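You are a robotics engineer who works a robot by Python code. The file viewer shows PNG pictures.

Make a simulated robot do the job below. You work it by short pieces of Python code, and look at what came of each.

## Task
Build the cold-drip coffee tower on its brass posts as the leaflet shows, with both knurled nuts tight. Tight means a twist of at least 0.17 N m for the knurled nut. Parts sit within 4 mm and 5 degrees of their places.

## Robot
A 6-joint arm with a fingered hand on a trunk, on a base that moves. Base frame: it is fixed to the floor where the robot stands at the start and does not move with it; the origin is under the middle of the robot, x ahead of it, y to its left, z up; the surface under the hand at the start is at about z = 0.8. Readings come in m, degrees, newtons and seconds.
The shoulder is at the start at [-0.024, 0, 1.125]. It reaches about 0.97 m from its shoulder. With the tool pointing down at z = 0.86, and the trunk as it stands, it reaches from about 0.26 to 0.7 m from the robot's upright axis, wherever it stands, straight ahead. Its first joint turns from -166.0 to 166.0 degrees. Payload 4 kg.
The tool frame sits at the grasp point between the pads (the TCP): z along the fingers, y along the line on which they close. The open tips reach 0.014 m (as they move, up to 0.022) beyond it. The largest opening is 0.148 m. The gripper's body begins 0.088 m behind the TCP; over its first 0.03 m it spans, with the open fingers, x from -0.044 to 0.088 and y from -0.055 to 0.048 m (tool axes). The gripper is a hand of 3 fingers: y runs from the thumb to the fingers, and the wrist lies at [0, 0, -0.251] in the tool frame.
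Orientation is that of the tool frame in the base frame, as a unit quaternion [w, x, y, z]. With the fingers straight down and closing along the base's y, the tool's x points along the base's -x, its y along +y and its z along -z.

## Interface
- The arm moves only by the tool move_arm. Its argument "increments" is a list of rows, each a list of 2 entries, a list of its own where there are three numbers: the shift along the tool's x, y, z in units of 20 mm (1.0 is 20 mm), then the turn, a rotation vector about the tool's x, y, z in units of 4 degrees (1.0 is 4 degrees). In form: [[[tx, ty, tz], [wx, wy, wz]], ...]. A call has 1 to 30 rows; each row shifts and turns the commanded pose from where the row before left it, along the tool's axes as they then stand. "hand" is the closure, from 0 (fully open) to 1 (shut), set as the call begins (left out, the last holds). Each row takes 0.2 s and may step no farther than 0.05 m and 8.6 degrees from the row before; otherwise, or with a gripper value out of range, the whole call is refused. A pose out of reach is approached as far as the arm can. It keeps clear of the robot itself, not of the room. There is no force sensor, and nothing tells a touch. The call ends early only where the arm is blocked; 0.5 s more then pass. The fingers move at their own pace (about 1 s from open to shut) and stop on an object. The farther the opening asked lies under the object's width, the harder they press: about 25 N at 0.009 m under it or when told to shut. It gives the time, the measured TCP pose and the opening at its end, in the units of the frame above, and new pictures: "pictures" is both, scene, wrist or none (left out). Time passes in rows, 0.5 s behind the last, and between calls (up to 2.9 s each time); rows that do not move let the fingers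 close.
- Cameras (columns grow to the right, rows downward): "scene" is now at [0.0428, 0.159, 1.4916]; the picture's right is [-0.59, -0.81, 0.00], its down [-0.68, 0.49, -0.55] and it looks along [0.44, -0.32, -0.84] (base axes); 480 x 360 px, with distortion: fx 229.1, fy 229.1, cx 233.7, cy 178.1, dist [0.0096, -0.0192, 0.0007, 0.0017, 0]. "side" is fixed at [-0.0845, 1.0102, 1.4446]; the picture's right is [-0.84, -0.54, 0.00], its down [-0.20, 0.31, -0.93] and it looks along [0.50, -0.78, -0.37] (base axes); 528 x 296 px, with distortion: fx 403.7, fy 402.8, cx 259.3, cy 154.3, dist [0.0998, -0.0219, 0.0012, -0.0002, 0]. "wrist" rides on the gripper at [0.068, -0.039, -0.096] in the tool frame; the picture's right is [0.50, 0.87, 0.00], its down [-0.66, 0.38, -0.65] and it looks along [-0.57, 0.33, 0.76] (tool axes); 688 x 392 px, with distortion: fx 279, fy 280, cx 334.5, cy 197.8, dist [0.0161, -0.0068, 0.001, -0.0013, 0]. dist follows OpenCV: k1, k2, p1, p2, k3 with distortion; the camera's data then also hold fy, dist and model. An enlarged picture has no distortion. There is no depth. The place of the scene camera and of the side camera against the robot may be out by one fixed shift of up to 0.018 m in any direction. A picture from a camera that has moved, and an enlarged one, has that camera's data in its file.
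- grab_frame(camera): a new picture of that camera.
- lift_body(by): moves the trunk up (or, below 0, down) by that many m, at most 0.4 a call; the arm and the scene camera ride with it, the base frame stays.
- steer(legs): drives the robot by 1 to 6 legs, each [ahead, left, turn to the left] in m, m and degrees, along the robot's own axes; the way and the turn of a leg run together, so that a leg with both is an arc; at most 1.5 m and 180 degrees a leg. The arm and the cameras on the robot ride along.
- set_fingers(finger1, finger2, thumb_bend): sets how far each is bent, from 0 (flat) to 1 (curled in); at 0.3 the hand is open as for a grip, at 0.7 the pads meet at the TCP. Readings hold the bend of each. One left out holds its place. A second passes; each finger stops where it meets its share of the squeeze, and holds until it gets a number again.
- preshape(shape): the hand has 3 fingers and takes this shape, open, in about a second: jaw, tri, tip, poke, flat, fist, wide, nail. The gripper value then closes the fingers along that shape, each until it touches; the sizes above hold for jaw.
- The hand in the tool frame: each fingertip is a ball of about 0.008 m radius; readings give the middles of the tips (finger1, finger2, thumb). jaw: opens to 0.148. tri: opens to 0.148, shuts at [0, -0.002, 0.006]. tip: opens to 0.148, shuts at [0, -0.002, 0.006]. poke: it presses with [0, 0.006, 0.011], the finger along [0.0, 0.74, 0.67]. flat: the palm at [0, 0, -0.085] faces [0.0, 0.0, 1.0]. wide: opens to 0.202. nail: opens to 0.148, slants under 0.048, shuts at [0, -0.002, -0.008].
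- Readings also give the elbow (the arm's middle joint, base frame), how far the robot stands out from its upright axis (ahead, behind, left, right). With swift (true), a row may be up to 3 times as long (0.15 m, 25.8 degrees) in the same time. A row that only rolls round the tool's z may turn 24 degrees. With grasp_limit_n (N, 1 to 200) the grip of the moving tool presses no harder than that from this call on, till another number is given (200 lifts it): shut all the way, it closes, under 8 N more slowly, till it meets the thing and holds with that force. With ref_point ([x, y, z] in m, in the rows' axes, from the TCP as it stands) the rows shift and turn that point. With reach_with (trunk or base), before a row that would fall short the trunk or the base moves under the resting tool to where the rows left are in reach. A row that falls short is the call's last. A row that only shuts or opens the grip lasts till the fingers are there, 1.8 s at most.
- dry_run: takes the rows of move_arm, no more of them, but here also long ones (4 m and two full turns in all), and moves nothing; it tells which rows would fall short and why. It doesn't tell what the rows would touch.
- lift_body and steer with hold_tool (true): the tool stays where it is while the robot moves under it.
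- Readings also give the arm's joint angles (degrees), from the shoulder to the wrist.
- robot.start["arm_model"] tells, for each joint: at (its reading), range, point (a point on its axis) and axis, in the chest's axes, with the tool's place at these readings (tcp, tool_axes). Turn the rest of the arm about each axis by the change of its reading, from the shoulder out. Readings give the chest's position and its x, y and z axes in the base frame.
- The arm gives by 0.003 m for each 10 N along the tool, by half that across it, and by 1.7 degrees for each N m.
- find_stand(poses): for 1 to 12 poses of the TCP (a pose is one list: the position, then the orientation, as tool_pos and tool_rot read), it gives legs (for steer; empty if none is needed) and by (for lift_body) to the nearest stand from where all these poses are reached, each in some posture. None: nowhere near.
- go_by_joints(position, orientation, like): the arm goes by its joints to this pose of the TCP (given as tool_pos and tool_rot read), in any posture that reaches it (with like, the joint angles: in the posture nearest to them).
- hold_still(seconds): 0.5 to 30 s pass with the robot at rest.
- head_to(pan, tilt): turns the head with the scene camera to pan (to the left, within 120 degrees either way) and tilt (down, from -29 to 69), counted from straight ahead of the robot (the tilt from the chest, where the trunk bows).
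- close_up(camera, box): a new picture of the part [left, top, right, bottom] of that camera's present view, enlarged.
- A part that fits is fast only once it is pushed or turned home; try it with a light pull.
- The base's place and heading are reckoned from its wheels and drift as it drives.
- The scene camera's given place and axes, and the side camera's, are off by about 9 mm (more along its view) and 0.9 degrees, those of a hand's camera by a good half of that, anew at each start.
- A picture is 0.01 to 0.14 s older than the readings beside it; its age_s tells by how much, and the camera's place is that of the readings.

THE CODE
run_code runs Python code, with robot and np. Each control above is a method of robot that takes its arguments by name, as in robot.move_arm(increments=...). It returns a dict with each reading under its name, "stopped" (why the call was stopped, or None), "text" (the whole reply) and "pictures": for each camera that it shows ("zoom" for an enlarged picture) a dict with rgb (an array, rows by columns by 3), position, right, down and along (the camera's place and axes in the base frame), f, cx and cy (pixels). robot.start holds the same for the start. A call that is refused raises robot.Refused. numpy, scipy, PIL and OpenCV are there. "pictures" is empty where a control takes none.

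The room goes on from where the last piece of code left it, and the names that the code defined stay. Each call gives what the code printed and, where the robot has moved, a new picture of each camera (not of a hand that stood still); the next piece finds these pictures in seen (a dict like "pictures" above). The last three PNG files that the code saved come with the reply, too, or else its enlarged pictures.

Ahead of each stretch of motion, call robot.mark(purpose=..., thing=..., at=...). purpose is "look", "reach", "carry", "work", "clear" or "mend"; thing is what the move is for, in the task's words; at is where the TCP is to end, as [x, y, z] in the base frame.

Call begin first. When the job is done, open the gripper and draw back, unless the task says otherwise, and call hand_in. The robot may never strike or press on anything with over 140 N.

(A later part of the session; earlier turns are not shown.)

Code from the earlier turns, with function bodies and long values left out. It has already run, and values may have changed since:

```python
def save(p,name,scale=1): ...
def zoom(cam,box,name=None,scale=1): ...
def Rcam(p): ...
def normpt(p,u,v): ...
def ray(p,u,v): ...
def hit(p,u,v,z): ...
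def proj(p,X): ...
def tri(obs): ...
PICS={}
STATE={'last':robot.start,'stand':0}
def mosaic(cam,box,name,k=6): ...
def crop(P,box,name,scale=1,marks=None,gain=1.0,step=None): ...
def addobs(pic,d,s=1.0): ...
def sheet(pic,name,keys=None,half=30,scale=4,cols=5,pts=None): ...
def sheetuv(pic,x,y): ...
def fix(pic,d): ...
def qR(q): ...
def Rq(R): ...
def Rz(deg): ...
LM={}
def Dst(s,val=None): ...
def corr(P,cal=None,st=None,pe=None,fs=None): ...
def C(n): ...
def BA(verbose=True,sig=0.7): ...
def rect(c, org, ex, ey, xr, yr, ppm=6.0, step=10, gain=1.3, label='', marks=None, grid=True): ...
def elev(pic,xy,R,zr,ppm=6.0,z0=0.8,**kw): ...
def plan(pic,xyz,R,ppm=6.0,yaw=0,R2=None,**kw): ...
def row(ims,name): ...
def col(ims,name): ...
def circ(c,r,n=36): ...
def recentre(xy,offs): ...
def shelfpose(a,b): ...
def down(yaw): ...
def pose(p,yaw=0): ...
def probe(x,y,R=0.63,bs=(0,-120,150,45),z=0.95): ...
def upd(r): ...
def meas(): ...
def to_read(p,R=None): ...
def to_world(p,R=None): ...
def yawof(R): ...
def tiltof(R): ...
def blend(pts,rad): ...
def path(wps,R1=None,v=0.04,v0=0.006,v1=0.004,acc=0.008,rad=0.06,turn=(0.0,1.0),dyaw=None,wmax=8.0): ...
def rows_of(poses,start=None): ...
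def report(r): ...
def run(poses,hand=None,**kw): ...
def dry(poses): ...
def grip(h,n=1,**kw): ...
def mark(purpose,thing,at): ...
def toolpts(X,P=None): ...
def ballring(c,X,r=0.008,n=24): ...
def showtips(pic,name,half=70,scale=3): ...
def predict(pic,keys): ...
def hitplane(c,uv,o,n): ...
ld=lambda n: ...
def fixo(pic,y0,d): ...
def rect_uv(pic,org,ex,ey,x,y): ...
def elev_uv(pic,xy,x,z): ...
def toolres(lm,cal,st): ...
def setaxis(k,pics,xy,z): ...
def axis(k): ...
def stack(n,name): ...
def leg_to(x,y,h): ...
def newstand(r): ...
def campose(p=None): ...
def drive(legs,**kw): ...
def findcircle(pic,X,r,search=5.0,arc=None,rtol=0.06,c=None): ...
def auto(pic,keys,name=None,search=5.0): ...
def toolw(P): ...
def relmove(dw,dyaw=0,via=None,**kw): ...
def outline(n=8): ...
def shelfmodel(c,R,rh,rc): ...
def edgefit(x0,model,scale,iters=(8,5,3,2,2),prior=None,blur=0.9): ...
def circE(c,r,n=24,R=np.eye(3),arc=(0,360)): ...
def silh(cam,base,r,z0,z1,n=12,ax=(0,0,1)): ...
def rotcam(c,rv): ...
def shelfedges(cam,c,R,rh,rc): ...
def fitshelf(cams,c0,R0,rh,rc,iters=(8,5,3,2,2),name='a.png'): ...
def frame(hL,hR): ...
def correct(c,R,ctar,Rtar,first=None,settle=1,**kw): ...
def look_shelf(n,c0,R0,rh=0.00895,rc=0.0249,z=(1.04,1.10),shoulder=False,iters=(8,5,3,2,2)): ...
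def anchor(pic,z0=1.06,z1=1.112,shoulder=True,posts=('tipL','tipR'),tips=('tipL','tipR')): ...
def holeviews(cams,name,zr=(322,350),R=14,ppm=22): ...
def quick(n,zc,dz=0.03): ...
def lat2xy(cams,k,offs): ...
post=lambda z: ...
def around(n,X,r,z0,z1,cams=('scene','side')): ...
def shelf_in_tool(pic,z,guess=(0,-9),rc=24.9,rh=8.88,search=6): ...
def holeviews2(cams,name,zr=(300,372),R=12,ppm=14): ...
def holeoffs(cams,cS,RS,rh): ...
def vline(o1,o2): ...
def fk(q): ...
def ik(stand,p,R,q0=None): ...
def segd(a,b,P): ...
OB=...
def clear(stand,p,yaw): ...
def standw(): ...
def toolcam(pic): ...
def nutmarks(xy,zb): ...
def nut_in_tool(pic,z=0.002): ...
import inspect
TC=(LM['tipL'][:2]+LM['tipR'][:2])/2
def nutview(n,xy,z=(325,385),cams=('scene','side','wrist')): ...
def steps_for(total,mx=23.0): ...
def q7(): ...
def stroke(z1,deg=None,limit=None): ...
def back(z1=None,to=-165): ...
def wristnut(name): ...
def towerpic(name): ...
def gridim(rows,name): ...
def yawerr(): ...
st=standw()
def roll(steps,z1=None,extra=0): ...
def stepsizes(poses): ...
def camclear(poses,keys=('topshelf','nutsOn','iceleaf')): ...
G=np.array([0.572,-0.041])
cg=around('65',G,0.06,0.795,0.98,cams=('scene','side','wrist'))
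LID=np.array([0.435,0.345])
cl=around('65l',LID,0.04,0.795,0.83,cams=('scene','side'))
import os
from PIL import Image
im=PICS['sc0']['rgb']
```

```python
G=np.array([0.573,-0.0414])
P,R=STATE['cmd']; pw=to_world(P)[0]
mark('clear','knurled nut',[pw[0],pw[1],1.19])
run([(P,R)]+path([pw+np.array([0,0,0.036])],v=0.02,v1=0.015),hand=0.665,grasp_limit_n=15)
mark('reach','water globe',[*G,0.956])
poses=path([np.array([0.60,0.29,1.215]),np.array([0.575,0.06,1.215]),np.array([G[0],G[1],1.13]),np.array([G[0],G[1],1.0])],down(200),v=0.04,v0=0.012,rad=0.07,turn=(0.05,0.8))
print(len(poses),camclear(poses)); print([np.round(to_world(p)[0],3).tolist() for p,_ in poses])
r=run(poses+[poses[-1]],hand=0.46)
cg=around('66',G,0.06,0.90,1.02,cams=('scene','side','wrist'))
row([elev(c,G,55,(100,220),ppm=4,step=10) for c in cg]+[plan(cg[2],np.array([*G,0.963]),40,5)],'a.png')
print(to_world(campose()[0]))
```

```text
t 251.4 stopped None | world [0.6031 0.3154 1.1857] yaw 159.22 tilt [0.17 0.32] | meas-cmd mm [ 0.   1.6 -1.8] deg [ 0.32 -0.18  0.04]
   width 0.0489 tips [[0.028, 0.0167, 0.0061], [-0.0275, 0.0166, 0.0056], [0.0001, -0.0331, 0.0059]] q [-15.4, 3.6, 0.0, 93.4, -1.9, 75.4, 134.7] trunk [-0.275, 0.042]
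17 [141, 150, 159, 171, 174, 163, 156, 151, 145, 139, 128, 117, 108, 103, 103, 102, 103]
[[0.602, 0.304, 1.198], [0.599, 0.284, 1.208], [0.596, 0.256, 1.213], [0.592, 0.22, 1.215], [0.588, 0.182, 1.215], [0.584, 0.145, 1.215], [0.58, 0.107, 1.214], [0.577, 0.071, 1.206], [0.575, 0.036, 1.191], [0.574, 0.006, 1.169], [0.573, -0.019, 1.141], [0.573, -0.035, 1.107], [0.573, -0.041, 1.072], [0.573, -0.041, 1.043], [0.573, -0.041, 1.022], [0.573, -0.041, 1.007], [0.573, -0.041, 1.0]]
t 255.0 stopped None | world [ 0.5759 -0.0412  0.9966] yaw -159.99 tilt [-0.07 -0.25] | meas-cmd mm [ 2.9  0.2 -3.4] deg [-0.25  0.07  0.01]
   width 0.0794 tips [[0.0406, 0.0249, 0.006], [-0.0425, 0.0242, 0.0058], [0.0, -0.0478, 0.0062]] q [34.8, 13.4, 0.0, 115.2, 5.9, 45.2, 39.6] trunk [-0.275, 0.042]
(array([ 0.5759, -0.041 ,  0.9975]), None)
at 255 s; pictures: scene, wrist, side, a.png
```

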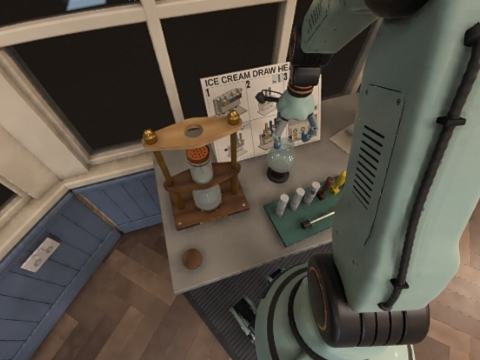

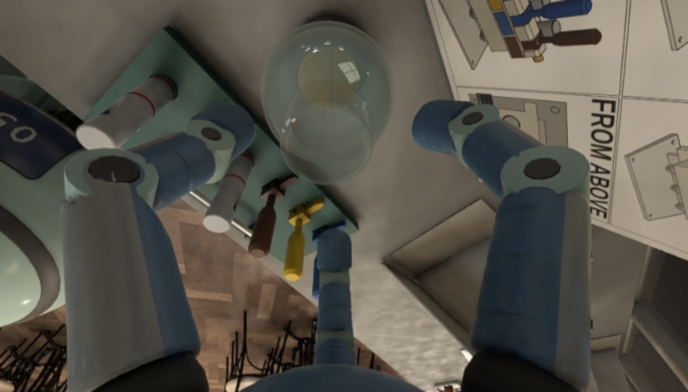

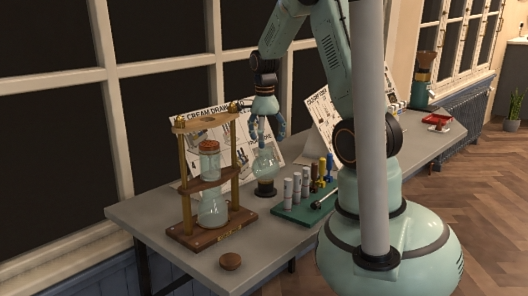

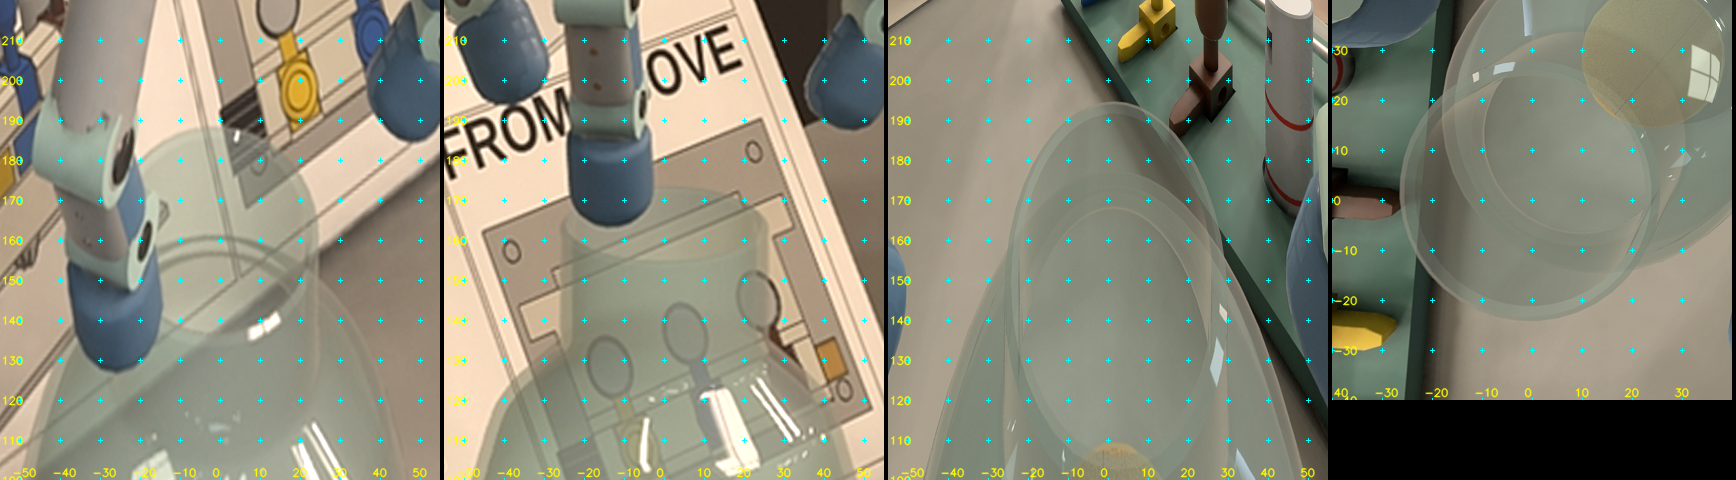

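```python
pw=to_world(STATE['cmd'][0])[0]
tg=pw+np.array([-0.0034,0.0014,-0.0412])
poses=path([tg+np.array([0,0,0.02]),tg],v=0.012,v1=0.004,rad=0.01)
r=run(poses+[poses[-1]]*2)
cg=around('67',G,0.06,0.90,1.0,cams=('scene','side','wrist'))
row([elev(c,G,55,(100,220),ppm=4,step=10) for c in cg[:2]]+[plan(cg[2],np.array([*G,0.963]),55,4)],'a.png')
print(to_world(campose()[0]))
```

```text
t 256.3 stopped None | world [ 0.5717 -0.0357  0.9583] yaw -159.99 tilt [ 0.04 -0.23] | meas-cmd mm [ 2.1  4.3 -0.5] deg [-0.23 -0.04  0.01]
   width 0.0794 tips [[0.0406, 0.0249, 0.006], [-0.0425, 0.0242, 0.0058], [0.0, -0.0478, 0.0062]] q [34.3, 16.8, 0.0, 118.2, 6.6, 38.7, 39.1] trunk [-0.275, 0.042]
(array([ 0.5724, -0.0372,  0.9573]), None)
at 256 s; pictures: scene, wrist, side, a.png
```

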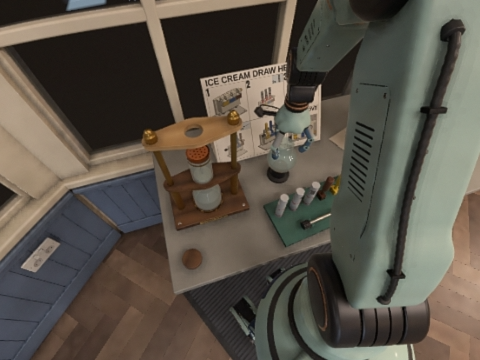

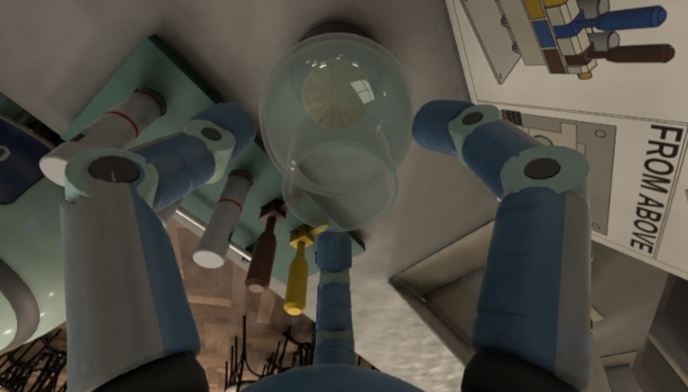

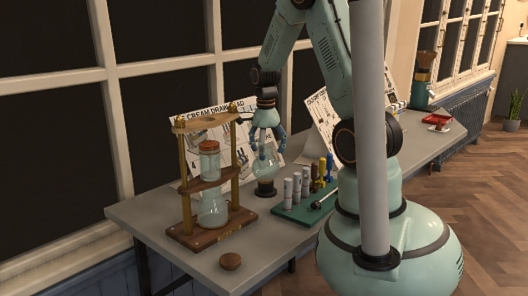

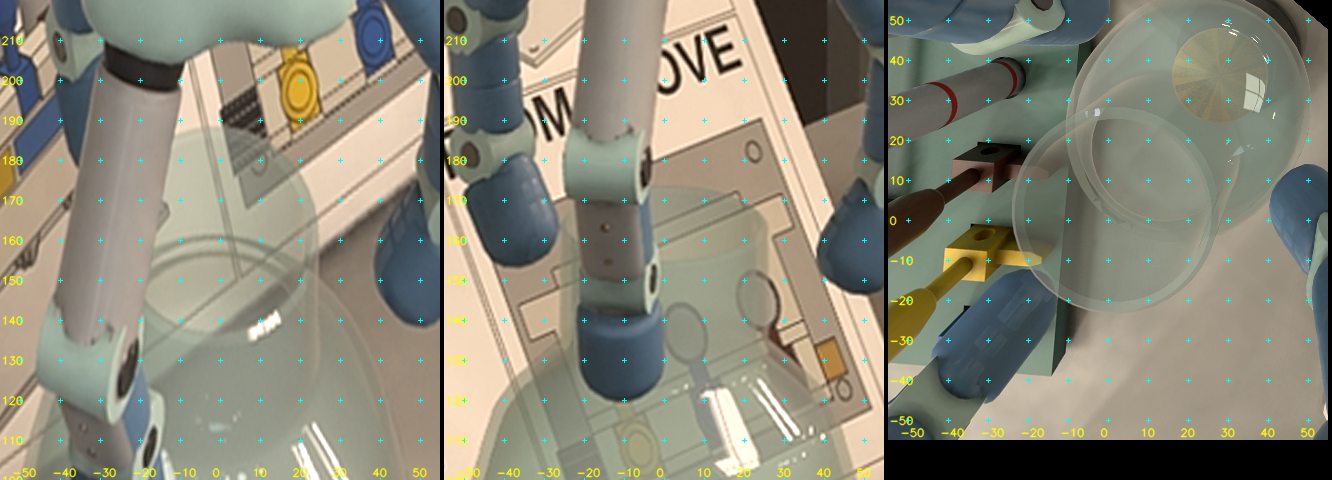

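```python
P,R=STATE['cmd']
run([(P+np.array([0.0017,-0.0012,-0.001]),R)])
r=grip(1.0,n=2,grasp_limit_n=15)
cg=around('68',G,0.06,0.83,1.0,cams=('scene','side','wrist'))
row([elev(c,G,55,(20,200),ppm=4,step=10) for c in cg[:2]]+[plan(cg[2],np.array([*G,0.963]),55,4)],'a.png')
print(to_world(campose()[0]))
```

```text
t 256.9 stopped None | world [ 0.5734 -0.0385  0.9548] yaw -159.99 tilt [ 0.04 -0.23] | meas-cmd mm [ 2.1  2.7 -3. ] deg [-0.23 -0.04  0.01]
   width 0.0794 tips [[0.0406, 0.0249, 0.006], [-0.0425, 0.0242, 0.0058], [0.0, -0.0478, 0.0062]] q [34.4, 17.4, 0.0, 117.8, 6.6, 38.6, 39.0] trunk [-0.275, 0.042]
t 258.9 stopped None | world [ 0.5732 -0.0384  0.9544] yaw -159.99 tilt [ 0.04 -0.23] | meas-cmd mm [ 1.9  2.8 -3.4] deg [-0.23 -0.04  0.01]
   width 0.0467 tips [[0.0273, 0.0161, 0.0055], [-0.0264, 0.0159, 0.0049], [-0.0006, -0.0305, 0.0062]] q [34.4, 17.4, 0.0, 117.9, 6.6, 38.5, 39.0] trunk [-0.275, 0.042]
(array([ 0.5734, -0.0393,  0.9541]), None)
at 259 s; pictures: scene, wrist, side, a.png
```

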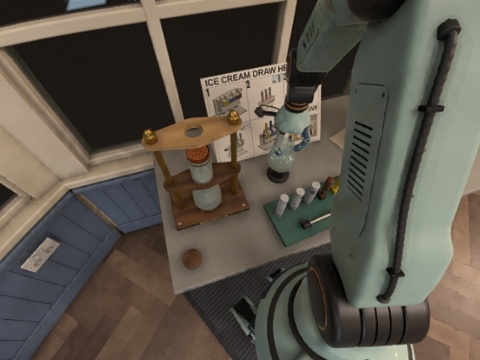

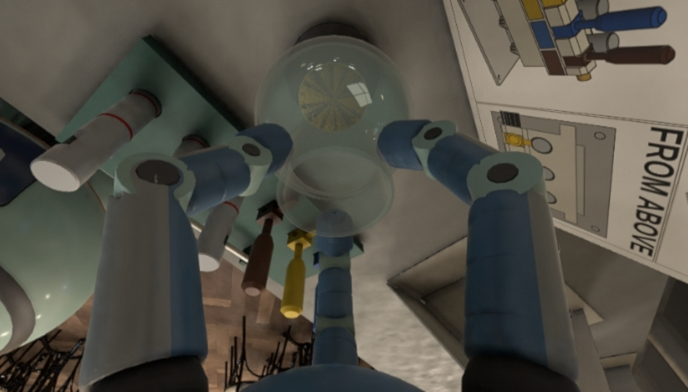

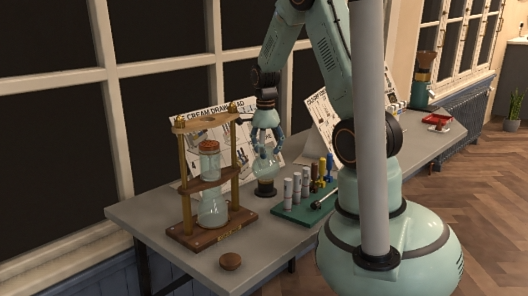

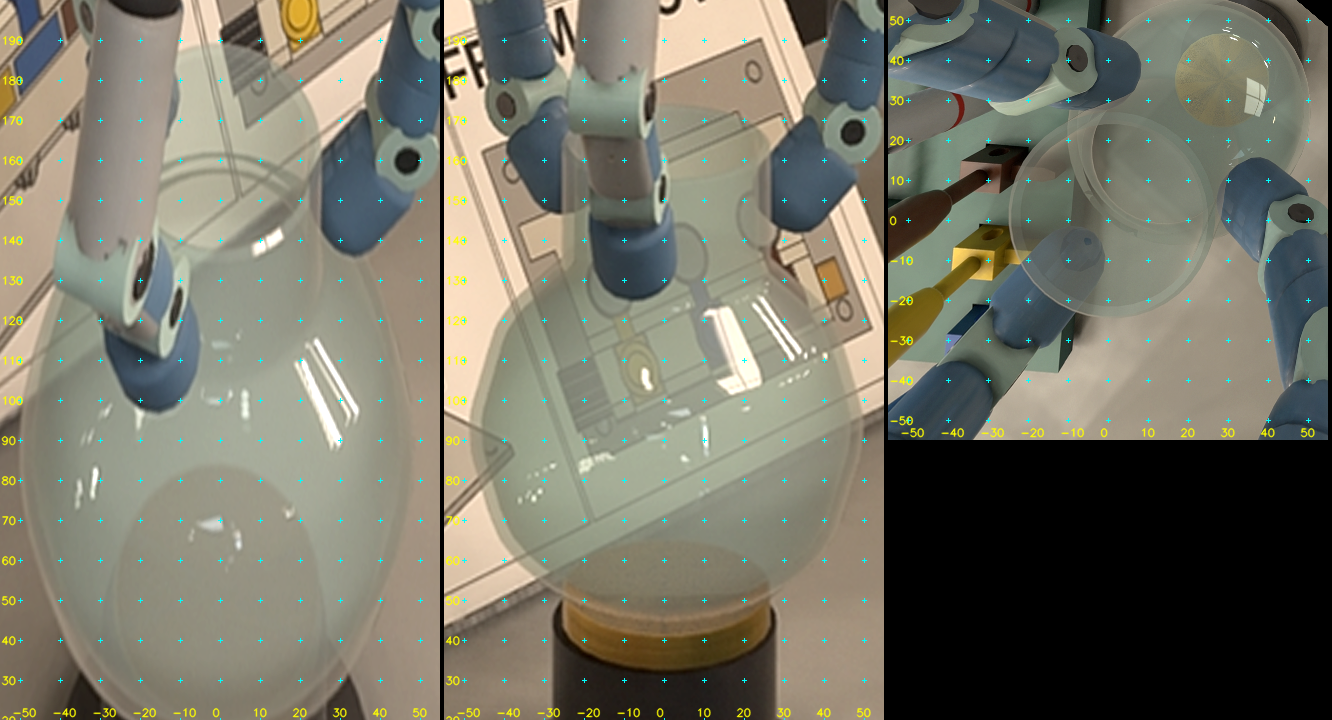

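```python
mark('carry','water globe',[*TC,1.24])
pw=to_world(STATE['cmd'][0])[0]
poses=path([pw+np.array([0,0,0.085])],v=0.016,v0=0.003,v1=0.01,acc=0.004)
r=run(poses)
cg=around('69',G,0.06,0.80,1.06,cams=('scene','side'))
row([elev(c,G,55,(0,260),ppm=3.5,step=10) for c in cg[:2]]+[elev(cg[1],G,35,(70,150),ppm=10,step=5)],'a.png')
print(to_world(campose()[0]))
```

```text
t 260.7 stopped None | world [ 0.572  -0.0377  1.0389] yaw -159.99 tilt [ 0.06 -0.34] | meas-cmd mm [ 0.7  3.5 -3.9] deg [-0.34 -0.06  0.01]
   width 0.0467 tips [[0.0273, 0.0161, 0.0055], [-0.0264, 0.0159, 0.0049], [-0.0006, -0.0305, 0.0062]] q [35.3, 8.9, 0.0, 113.4, 5.4, 51.4, 39.8] trunk [-0.275, 0.042]
(array([ 0.5714, -0.0396,  1.0413]), None)
at 261 s; pictures: scene, wrist, side, a.png
```

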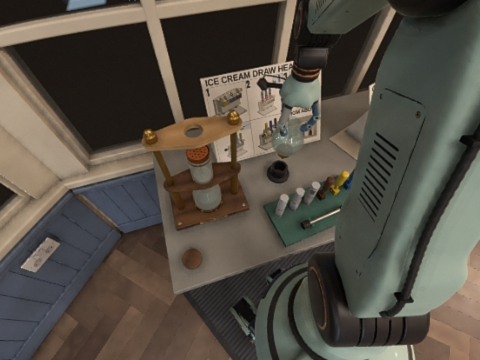

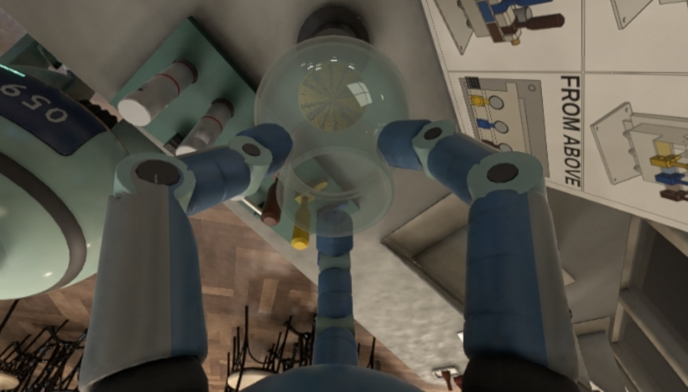

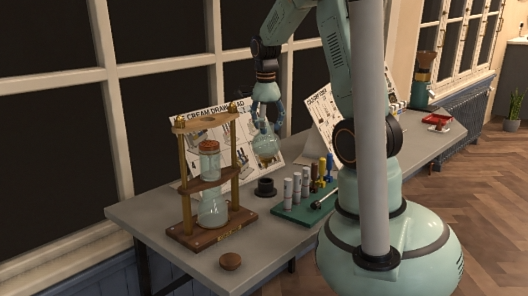

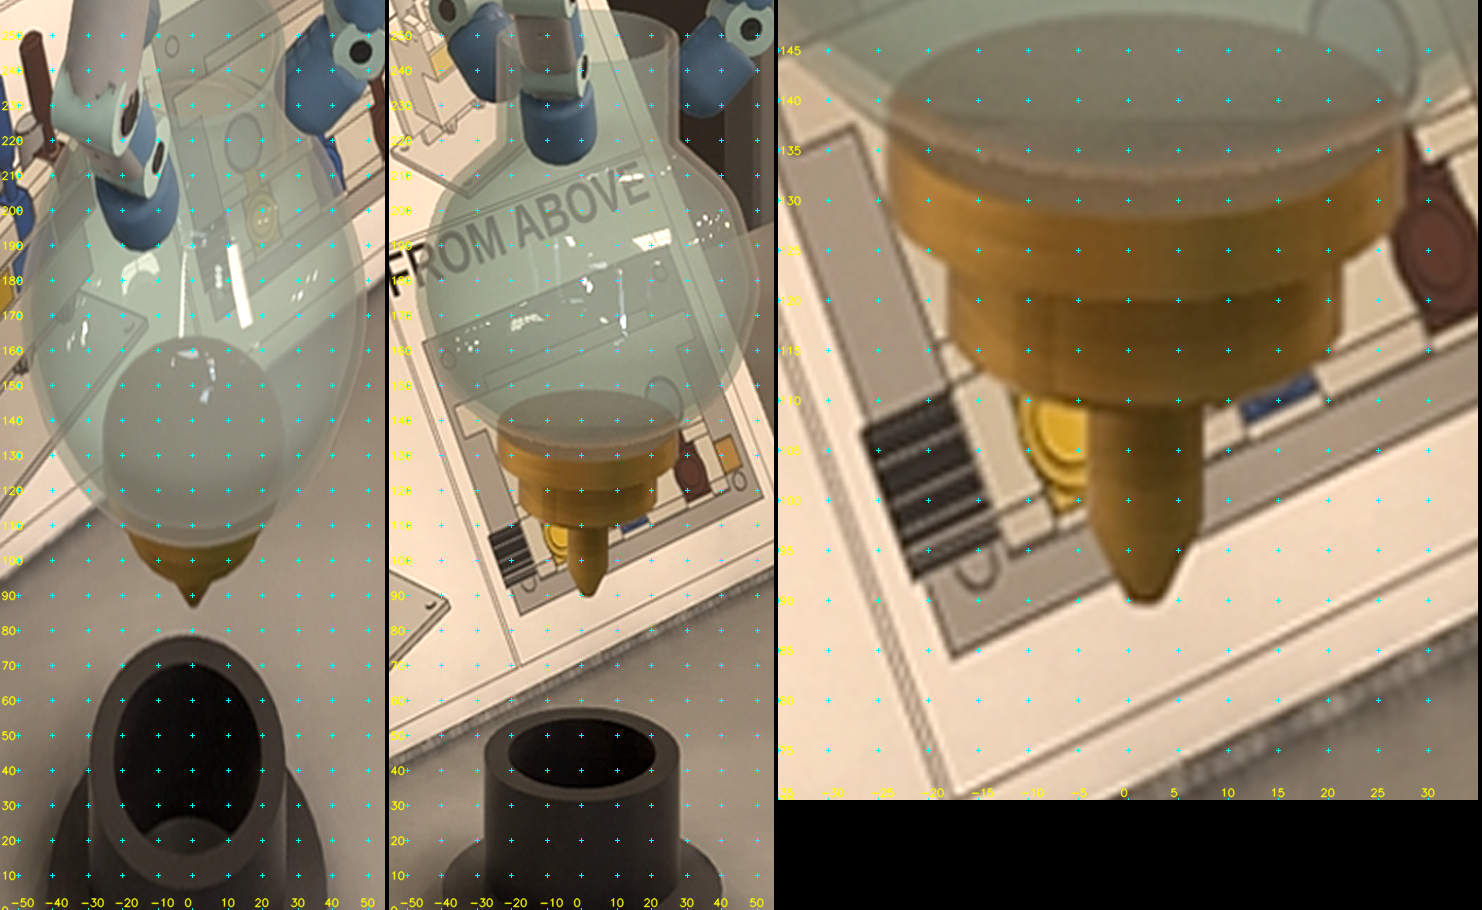

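```python
ch=around('70',TC,0.04,1.11,1.15,cams=('scene','side'))
for c,n in zip(ch,('sc70','sd70')):
    print(n,findcircle(n,np.array([*TC,1.1317]),20.9,4))
row([elev(c,TC,35,(305,360),ppm=10,step=5) for c in ch],'a.png')
pw=to_world(STATE['cmd'][0])[0]
poses=path([np.array([pw[0],pw[1]+0.01,1.20]),np.array([0.577,0.05,1.34]),np.array([TC[0],TC[1],1.345]),np.array([TC[0]-0.001,TC[1]-0.002,1.264])],down(210),v=0.03,v0=0.01,v1=0.003,acc=0.006,rad=0.06)
print([np.round(to_world(p)[0],3).tolist() for p,_ in poses]); dry(poses)
```

```text
sc70 (array([0.5866, 0.2282, 1.1317]), np.float64(20.866070703521963), np.float64(1.823982558732116))
sd70 (array([0.5868, 0.227 , 1.1317]), np.float64(20.858520071234814), np.float64(1.631313739347656))
[[0.571, -0.04, 1.055], [0.571, -0.039, 1.073], [0.571, -0.038, 1.097], [0.571, -0.036, 1.125], [0.571, -0.034, 1.154], [0.572, -0.029, 1.182], [0.572, -0.021, 1.21], [0.573, -0.009, 1.236], [0.574, 0.005, 1.262], [0.575, 0.019, 1.287], [0.576, 0.036, 1.31], [0.577, 0.058, 1.328], [0.579, 0.085, 1.338], [0.581, 0.114, 1.342], [0.582, 0.142, 1.343], [0.584, 0.171, 1.343], [0.585, 0.199, 1.338], [0.586, 0.219, 1.319], [0.586, 0.224, 1.297], [0.586, 0.225, 1.281], [0.586, 0.224, 1.27], [0.586, 0.224, 1.264]]
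22 rows: every row is in reach
at 261 s; pictures: scene, wrist, side, a.png
```

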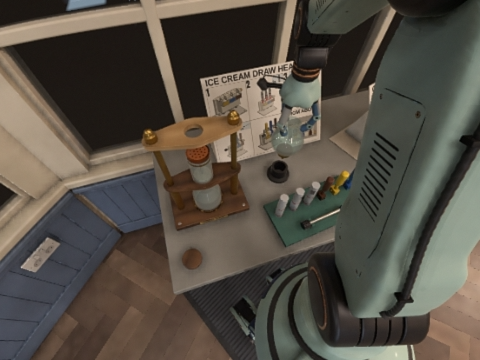

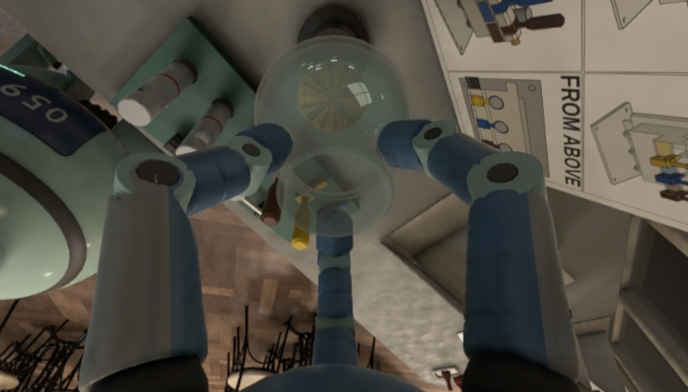

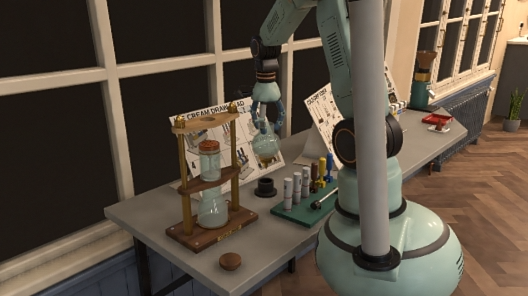

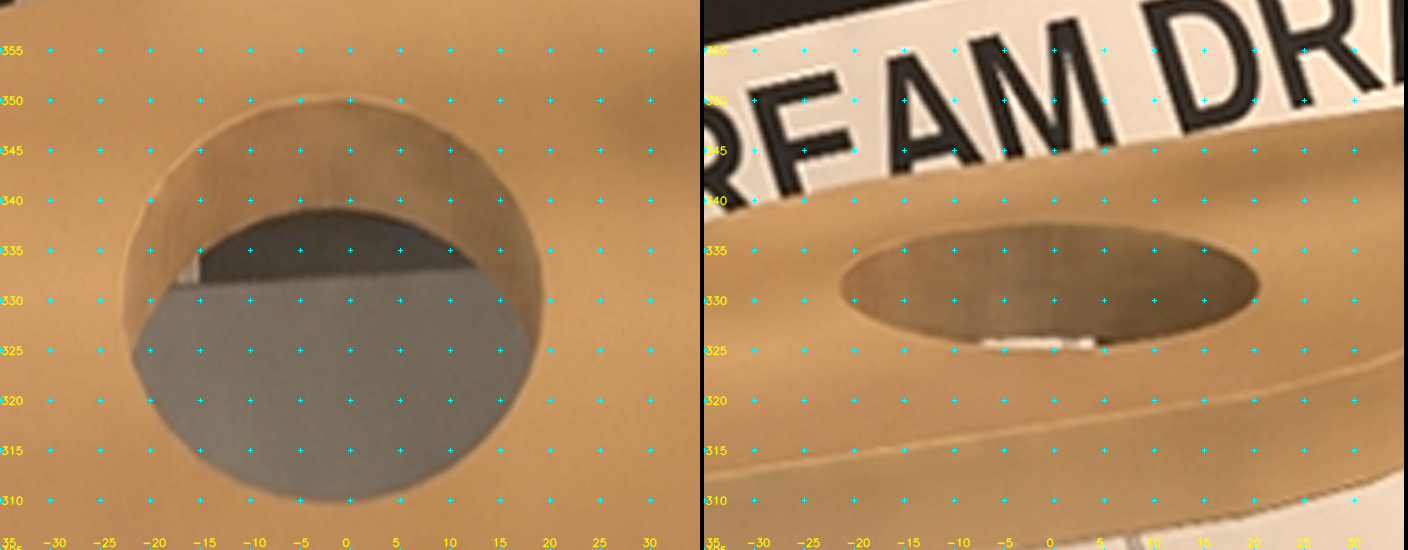

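```python
poses=path([np.array([pw[0],pw[1]+0.01,1.20]),np.array([0.577,0.05,1.34]),np.array([0.5866,0.2266,1.35]),np.array([0.5866,0.2266,1.265])],down(210),v=0.03,v0=0.01,v1=0.003,acc=0.006,rad=0.055)
r=run(poses+[poses[-1]]*2)
def globeview(n,z=(305,375),R=35,ppm=9):
    cs=around(n,TC,0.05,1.10,1.19,cams=('scene','side'))
    row([elev(c,TC,R,z,ppm=ppm,step=5) for c in cs],'a.png')
    print('meas',np.round(to_world(campose()[0])[0],4),'cmd',np.round(to_world(STATE['cmd'][0])[0],4))
    return cs
cs=globeview('71')
```

```text
t 265.5 stopped None | world [0.5862 0.2291 1.2647] yaw -150.25 tilt [0.08 0.14] | meas-cmd mm [-0.3  2.5 -0.3] deg [ 0.14 -0.08 -0.25]
   width 0.0467 tips [[0.0272, 0.0144, 0.0059], [-0.0264, 0.0159, 0.0049], [-0.0006, -0.0305, 0.0062]] q [-4.1, -3.7, 0.0, 89.4, -0.4, 86.7, 72.6] trunk [-0.275, 0.042]
meas [0.5867 0.2292 1.2635] cmd [0.5866 0.2266 1.265 ]
at 266 s; pictures: scene, wrist, side, a.png
```

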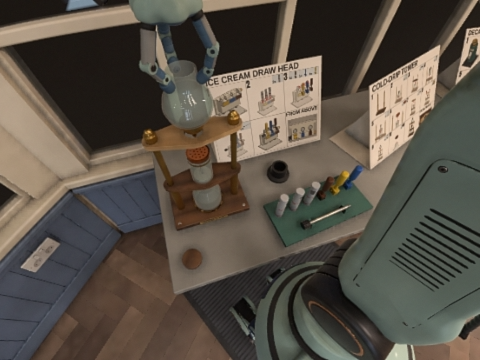

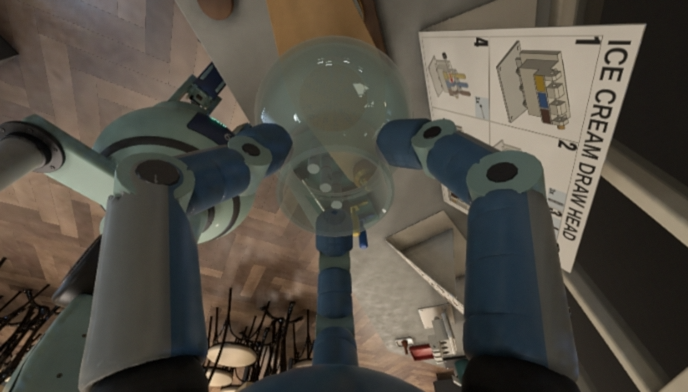

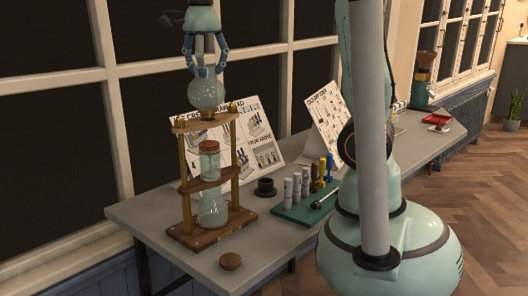

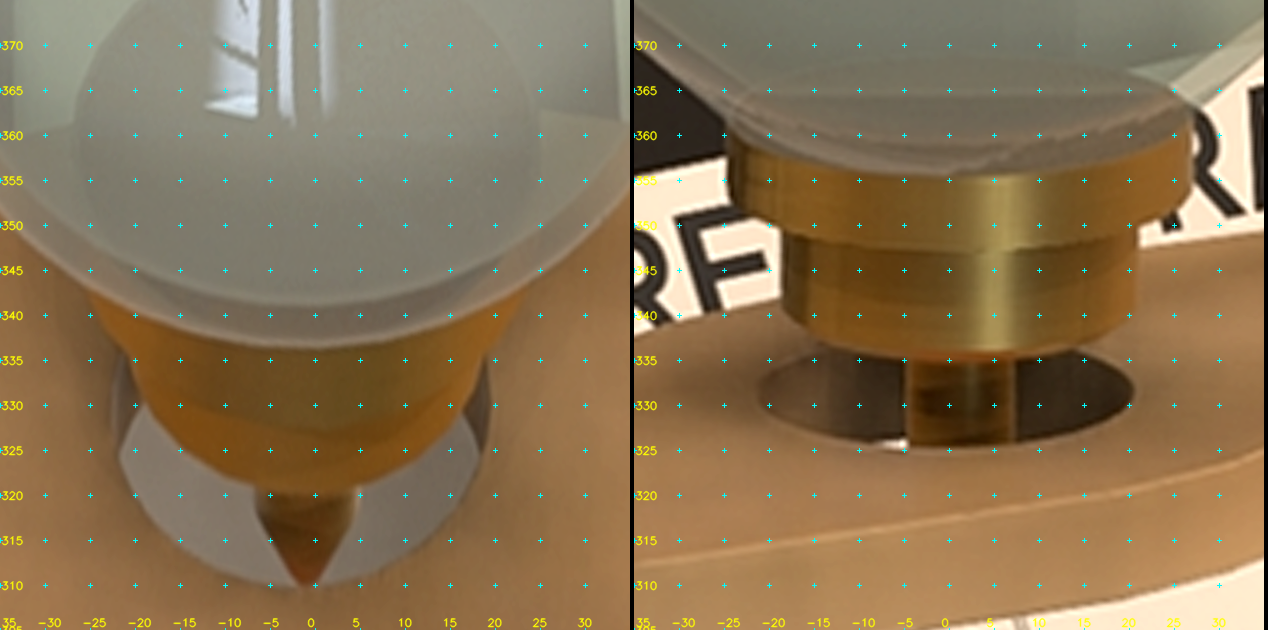

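```python
P,R=STATE['cmd']
d=np.array([0.0021,0.0,0])
poses=[(P+d+np.array([0,0,dz]),R) for dz in (0.0,-0.002,-0.005,-0.008,-0.011,-0.014,-0.017,-0.0195,-0.0215,-0.0225,-0.0225)]
r=run(poses)
cs=globeview('72',z=(295,365))
```

```text
t 267.8 stopped None | world [0.5894 0.2275 1.2424] yaw -150.25 tilt [-0.06  0.22] | meas-cmd mm [ 0.7  0.9 -0.1] deg [ 0.22  0.06 -0.25]
   width 0.0467 tips [[0.0272, 0.0144, 0.0059], [-0.0264, 0.0159, 0.0049], [-0.0006, -0.0305, 0.0062]] q [-3.8, -3.3, 0.0, 92.7, -0.3, 83.0, 72.2] trunk [-0.275, 0.042]
meas [0.5886 0.228  1.2406] cmd [0.5887 0.2266 1.2425]
at 268 s; pictures: scene, wrist, side, a.png
```

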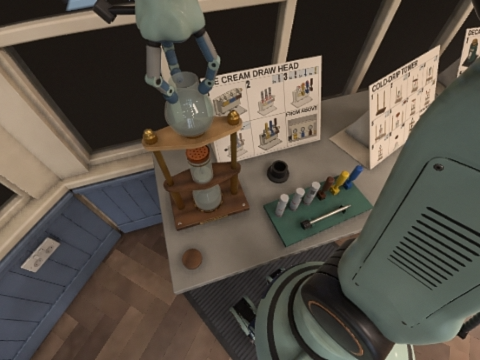

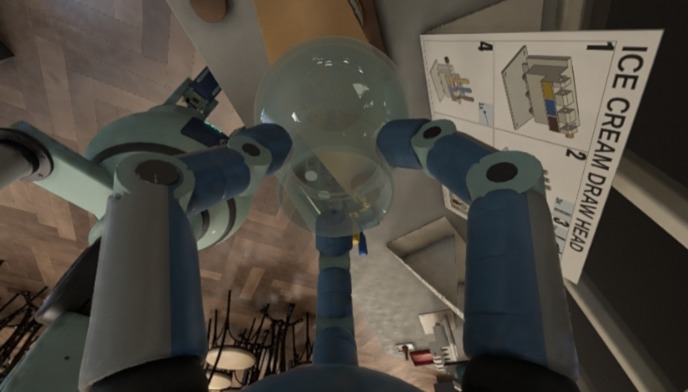

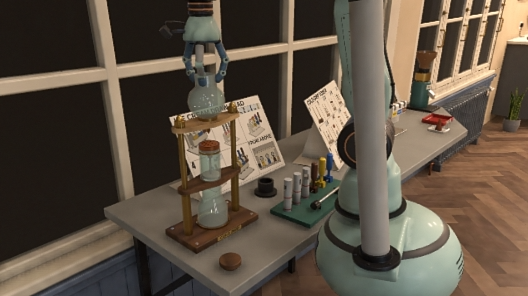

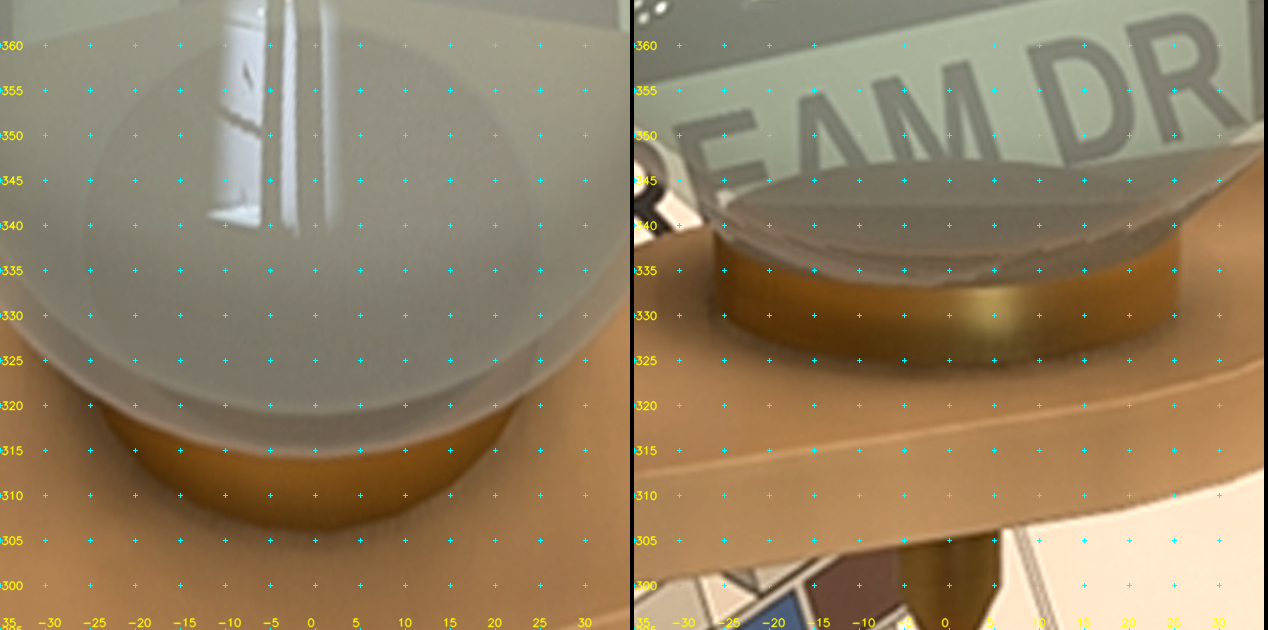

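```python
LID=np.array([0.4356,0.3458])
th=np.linspace(0,2*np.pi,24,endpoint=False)
OB['globe']=np.array([[TC[0]+r_*np.cos(t_),TC[1]+r_*np.sin(t_),z_] for r_,z_ in ((0.04,1.155),(0.049,1.18),(0.04,1.208),(0.026,1.225),(0.026,1.25)) for t_ in th])
for p in [(0.50,0.29,1.28),(0.44,0.34,1.15),(*LID,1.0),(*LID,0.92),(*LID,0.87),(*LID,0.818)]:
    clear(st,np.array(p),210)
pw=to_world(STATE['cmd'][0])[0]
poses=path([pw+np.array([0,0,0.045]),np.array([0.50,0.29,1.29]),np.array([LID[0],LID[1],1.15]),np.array([LID[0],LID[1],0.818])],down(210),v=0.035,rad=0.06)
print(len(poses)); dry(poses)
```

```text
(np.float64(0.21), np.float64(0.146), np.float64(8.2)) [0.5  0.29 1.28] edge gap 45 q [-20. -13.  -0.  97.  -3.  89.  88.] err 0.0 {'topshelf': (361, 102, 248), 'nutsOn': (339, 96, 223), 'globe': (249, 27, 158)}
(np.float64(0.21), np.float64(0.146), np.float64(8.2)) [0.44 0.34 1.15] edge gap 45 q [-33. -14.  -0. 121.  -5.  67. 103.] err 0.0 {'topshelf': (260, 81, 170), 'nutsOn': (245, 91, 163), 'globe': (177, 77, 155)}
(np.float64(0.21), np.float64(0.146), np.float64(8.2)) [0.436 0.346 1.   ] edge gap 45 q [-33.  -1.   0. 135.  -6.  39. 106.] err 0.0 {'topshelf': (145, 86, 127), 'nutsOn': (145, 96, 136), 'globe': (116, 84, 160)}
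(np.float64(0.21), np.float64(0.146), np.float64(8.2)) [0.436 0.346 0.92 ] edge gap 45 q [-32.  11.  -0. 139. -10.  24. 109.] err 0.0 {'topshelf': (108, 86, 158), 'nutsOn': (115, 96, 172), 'globe': (101, 84, 195)}
(np.float64(0.21), np.float64(0.146), np.float64(8.2)) [0.436 0.346 0.87 ] edge gap 45 q [-31.  19.  -0. 140. -15.  15. 114.] err 0.0 {'topshelf': (103, 86, 191), 'nutsOn': (115, 99, 207), 'globe': (101, 96, 228)}
(np.float64(0.21), np.float64(0.146), np.float64(8.2)) [0.436 0.346 0.818] edge gap 45 q [-30.  29.  -0. 139. -33.   7. 131.] err 0.0 {'topshelf': (102, 99, 232), 'nutsOn': (115, 115, 248), 'globe': (97, 116, 268)}
21
21 rows: every row is in reach
at 268 s; pictures: scene, wrist, side
```

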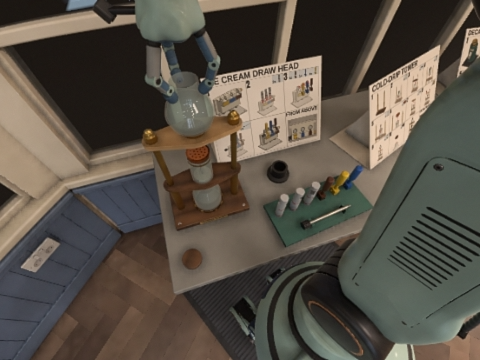

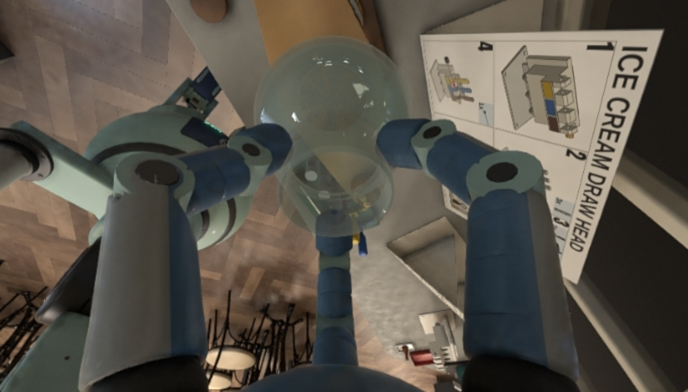

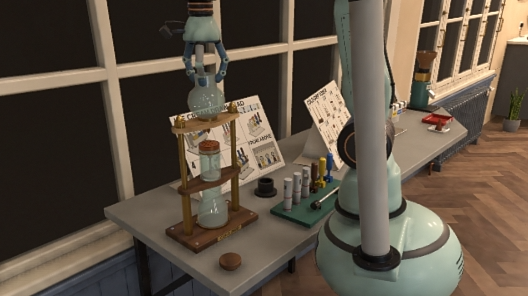

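```python
P,R=STATE['cmd']; pw=to_world(P)[0]
mark('clear','water globe',[pw[0],pw[1],1.285])
run([(P,R),(P,R)]+path([pw+np.array([0,0,0.04])],v=0.02,v1=0.015),hand=0.46,grasp_limit_n=12)
mark('reach','lid',[*LID,0.818])
poses=path([np.array([0.56,0.247,1.297]),np.array([0.47,0.318,1.29]),np.array([LID[0],LID[1],1.15]),np.array([LID[0]-0.001,LID[1]-0.002,0.868])],down(210),v=0.04,v0=0.012,rad=0.06)
print([np.round(to_world(p)[0],3).tolist() for p,_ in poses])
r=run(poses+[poses[-1]])
cl=around('73',LID,0.04,0.795,0.83,cams=('side','wrist'))
print(findcircle('wr73',np.array([*LID,0.8185]),27.5,5))
row([elev(cl[0],LID,60,(-30,100),ppm=4,step=10),plan(cl[1],np.array([*LID,0.8185]),40,6)],'a.png')
print(to_world(campose()[0]))
```

```text
t 270.1 stopped None | world [0.5898 0.2301 1.2812] yaw -150.14 tilt [0.08 0.14] | meas-cmd mm [ 1.2  3.5 -1.3] deg [ 0.14 -0.08 -0.14]
   width 0.0802 tips [[0.0422, 0.0243, 0.0053], [-0.0407, 0.0247, 0.006], [-0.0001, -0.0474, 0.0065]] q [-4.0, -2.9, 0.0, 85.6, -0.4, 89.6, 72.4] trunk [-0.275, 0.042]
[[0.577, 0.235, 1.288], [0.559, 0.248, 1.293], [0.535, 0.267, 1.294], [0.506, 0.29, 1.292], [0.478, 0.311, 1.277], [0.46, 0.326, 1.247], [0.45, 0.334, 1.21], [0.443, 0.34, 1.173], [0.438, 0.344, 1.135], [0.435, 0.345, 1.096], [0.435, 0.345, 1.057], [0.435, 0.345, 1.019], [0.435, 0.345, 0.98], [0.435, 0.344, 0.943], [0.435, 0.344, 0.913], [0.435, 0.344, 0.891], [0.435, 0.344, 0.876], [0.435, 0.344, 0.868]]
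t 274.1 stopped None | world [0.435  0.3461 0.8653] yaw -150.25 tilt [-0.03  0.11] | meas-cmd mm [ 0.4  2.3 -2.7] deg [ 0.11  0.03 -0.25]
   width 0.0802 tips [[0.0422, 0.0243, 0.0053], [-0.0407, 0.0247, 0.006], [-0.0001, -0.0474, 0.0065]] q [-30.5, 19.9, 0.0, 139.6, -15.4, 14.3, 113.7] trunk [-0.275, 0.042]
(array([0.4368, 0.3472, 0.8185]), np.float64(27.879370098757242), np.float64(1.841113599168661))
(array([0.4349, 0.3448, 0.8664]), None)
at 274 s; pictures: scene, wrist, side, a.png
```

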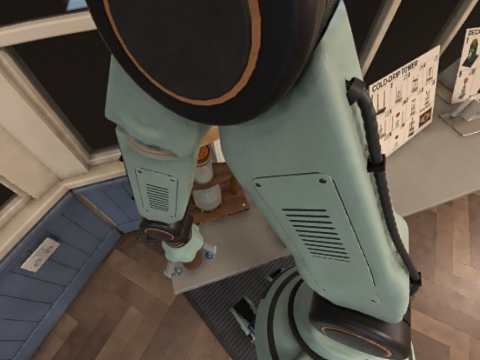

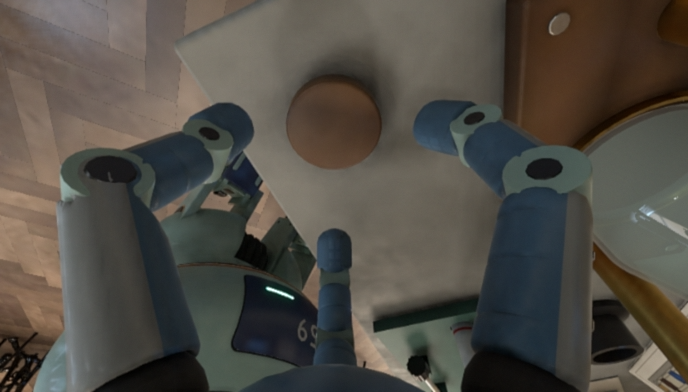

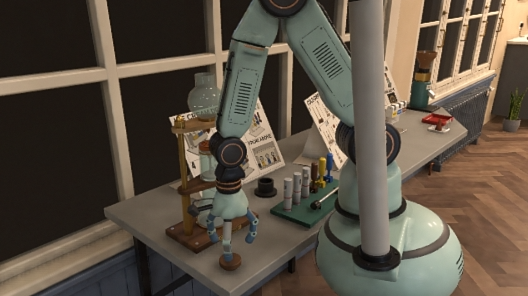

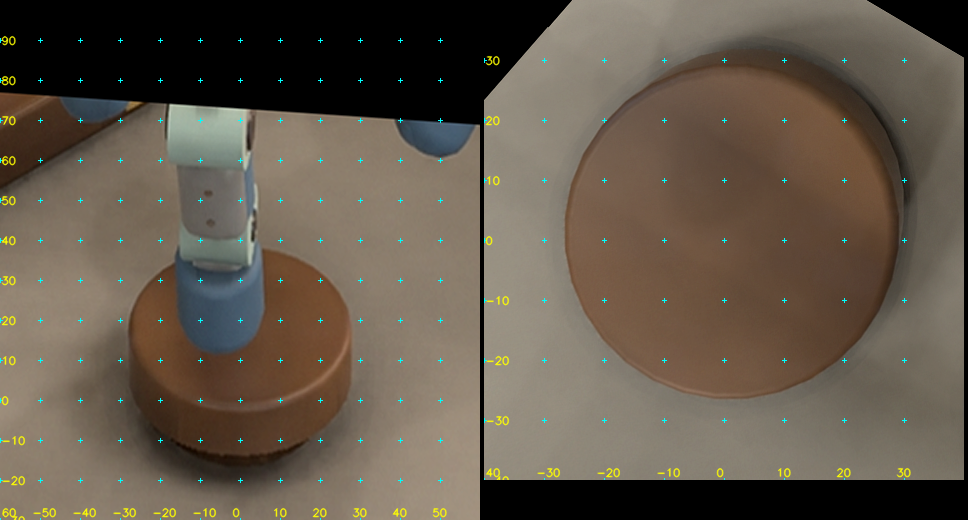

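```python
pw=to_world(STATE['cmd'][0])[0]
tg=np.array([pw[0]+0.0016,pw[1]+0.0017,0.8205])
poses=path([tg],v=0.01,v1=0.003)
r=run(poses+[poses[-1]]*2)
cl=around('74',LID,0.05,0.795,0.83,cams=('side','wrist'))
print(findcircle('wr74',np.array([*LID,0.8185]),27.5,5))
print(to_world(campose()[0]))
row([elev(cl[0],LID,60,(-40,60),ppm=5,step=10),plan(cl[1],np.array([*LID,0.8185]),50,5)],'a.png')
```

```text
t 275.7 stopped None | world [0.4378 0.3484 0.82  ] yaw -150.25 tilt [0.08 0.14] | meas-cmd mm [ 1.6  2.9 -0.5] deg [ 0.14 -0.08 -0.25]
   width 0.0802 tips [[0.0422, 0.0243, 0.0053], [-0.0407, 0.0247, 0.006], [-0.0001, -0.0474, 0.0065]] q [-30.0, 28.6, 0.0, 138.2, -29.7, 7.5, 127.7] trunk [-0.275, 0.042]
(array([0.4371, 0.3469, 0.8185]), np.float64(27.85143744974291), np.float64(1.8964617935736088))
(array([0.4381, 0.3466, 0.8196]), None)
at 276 s; pictures: scene, wrist, side, a.png
```

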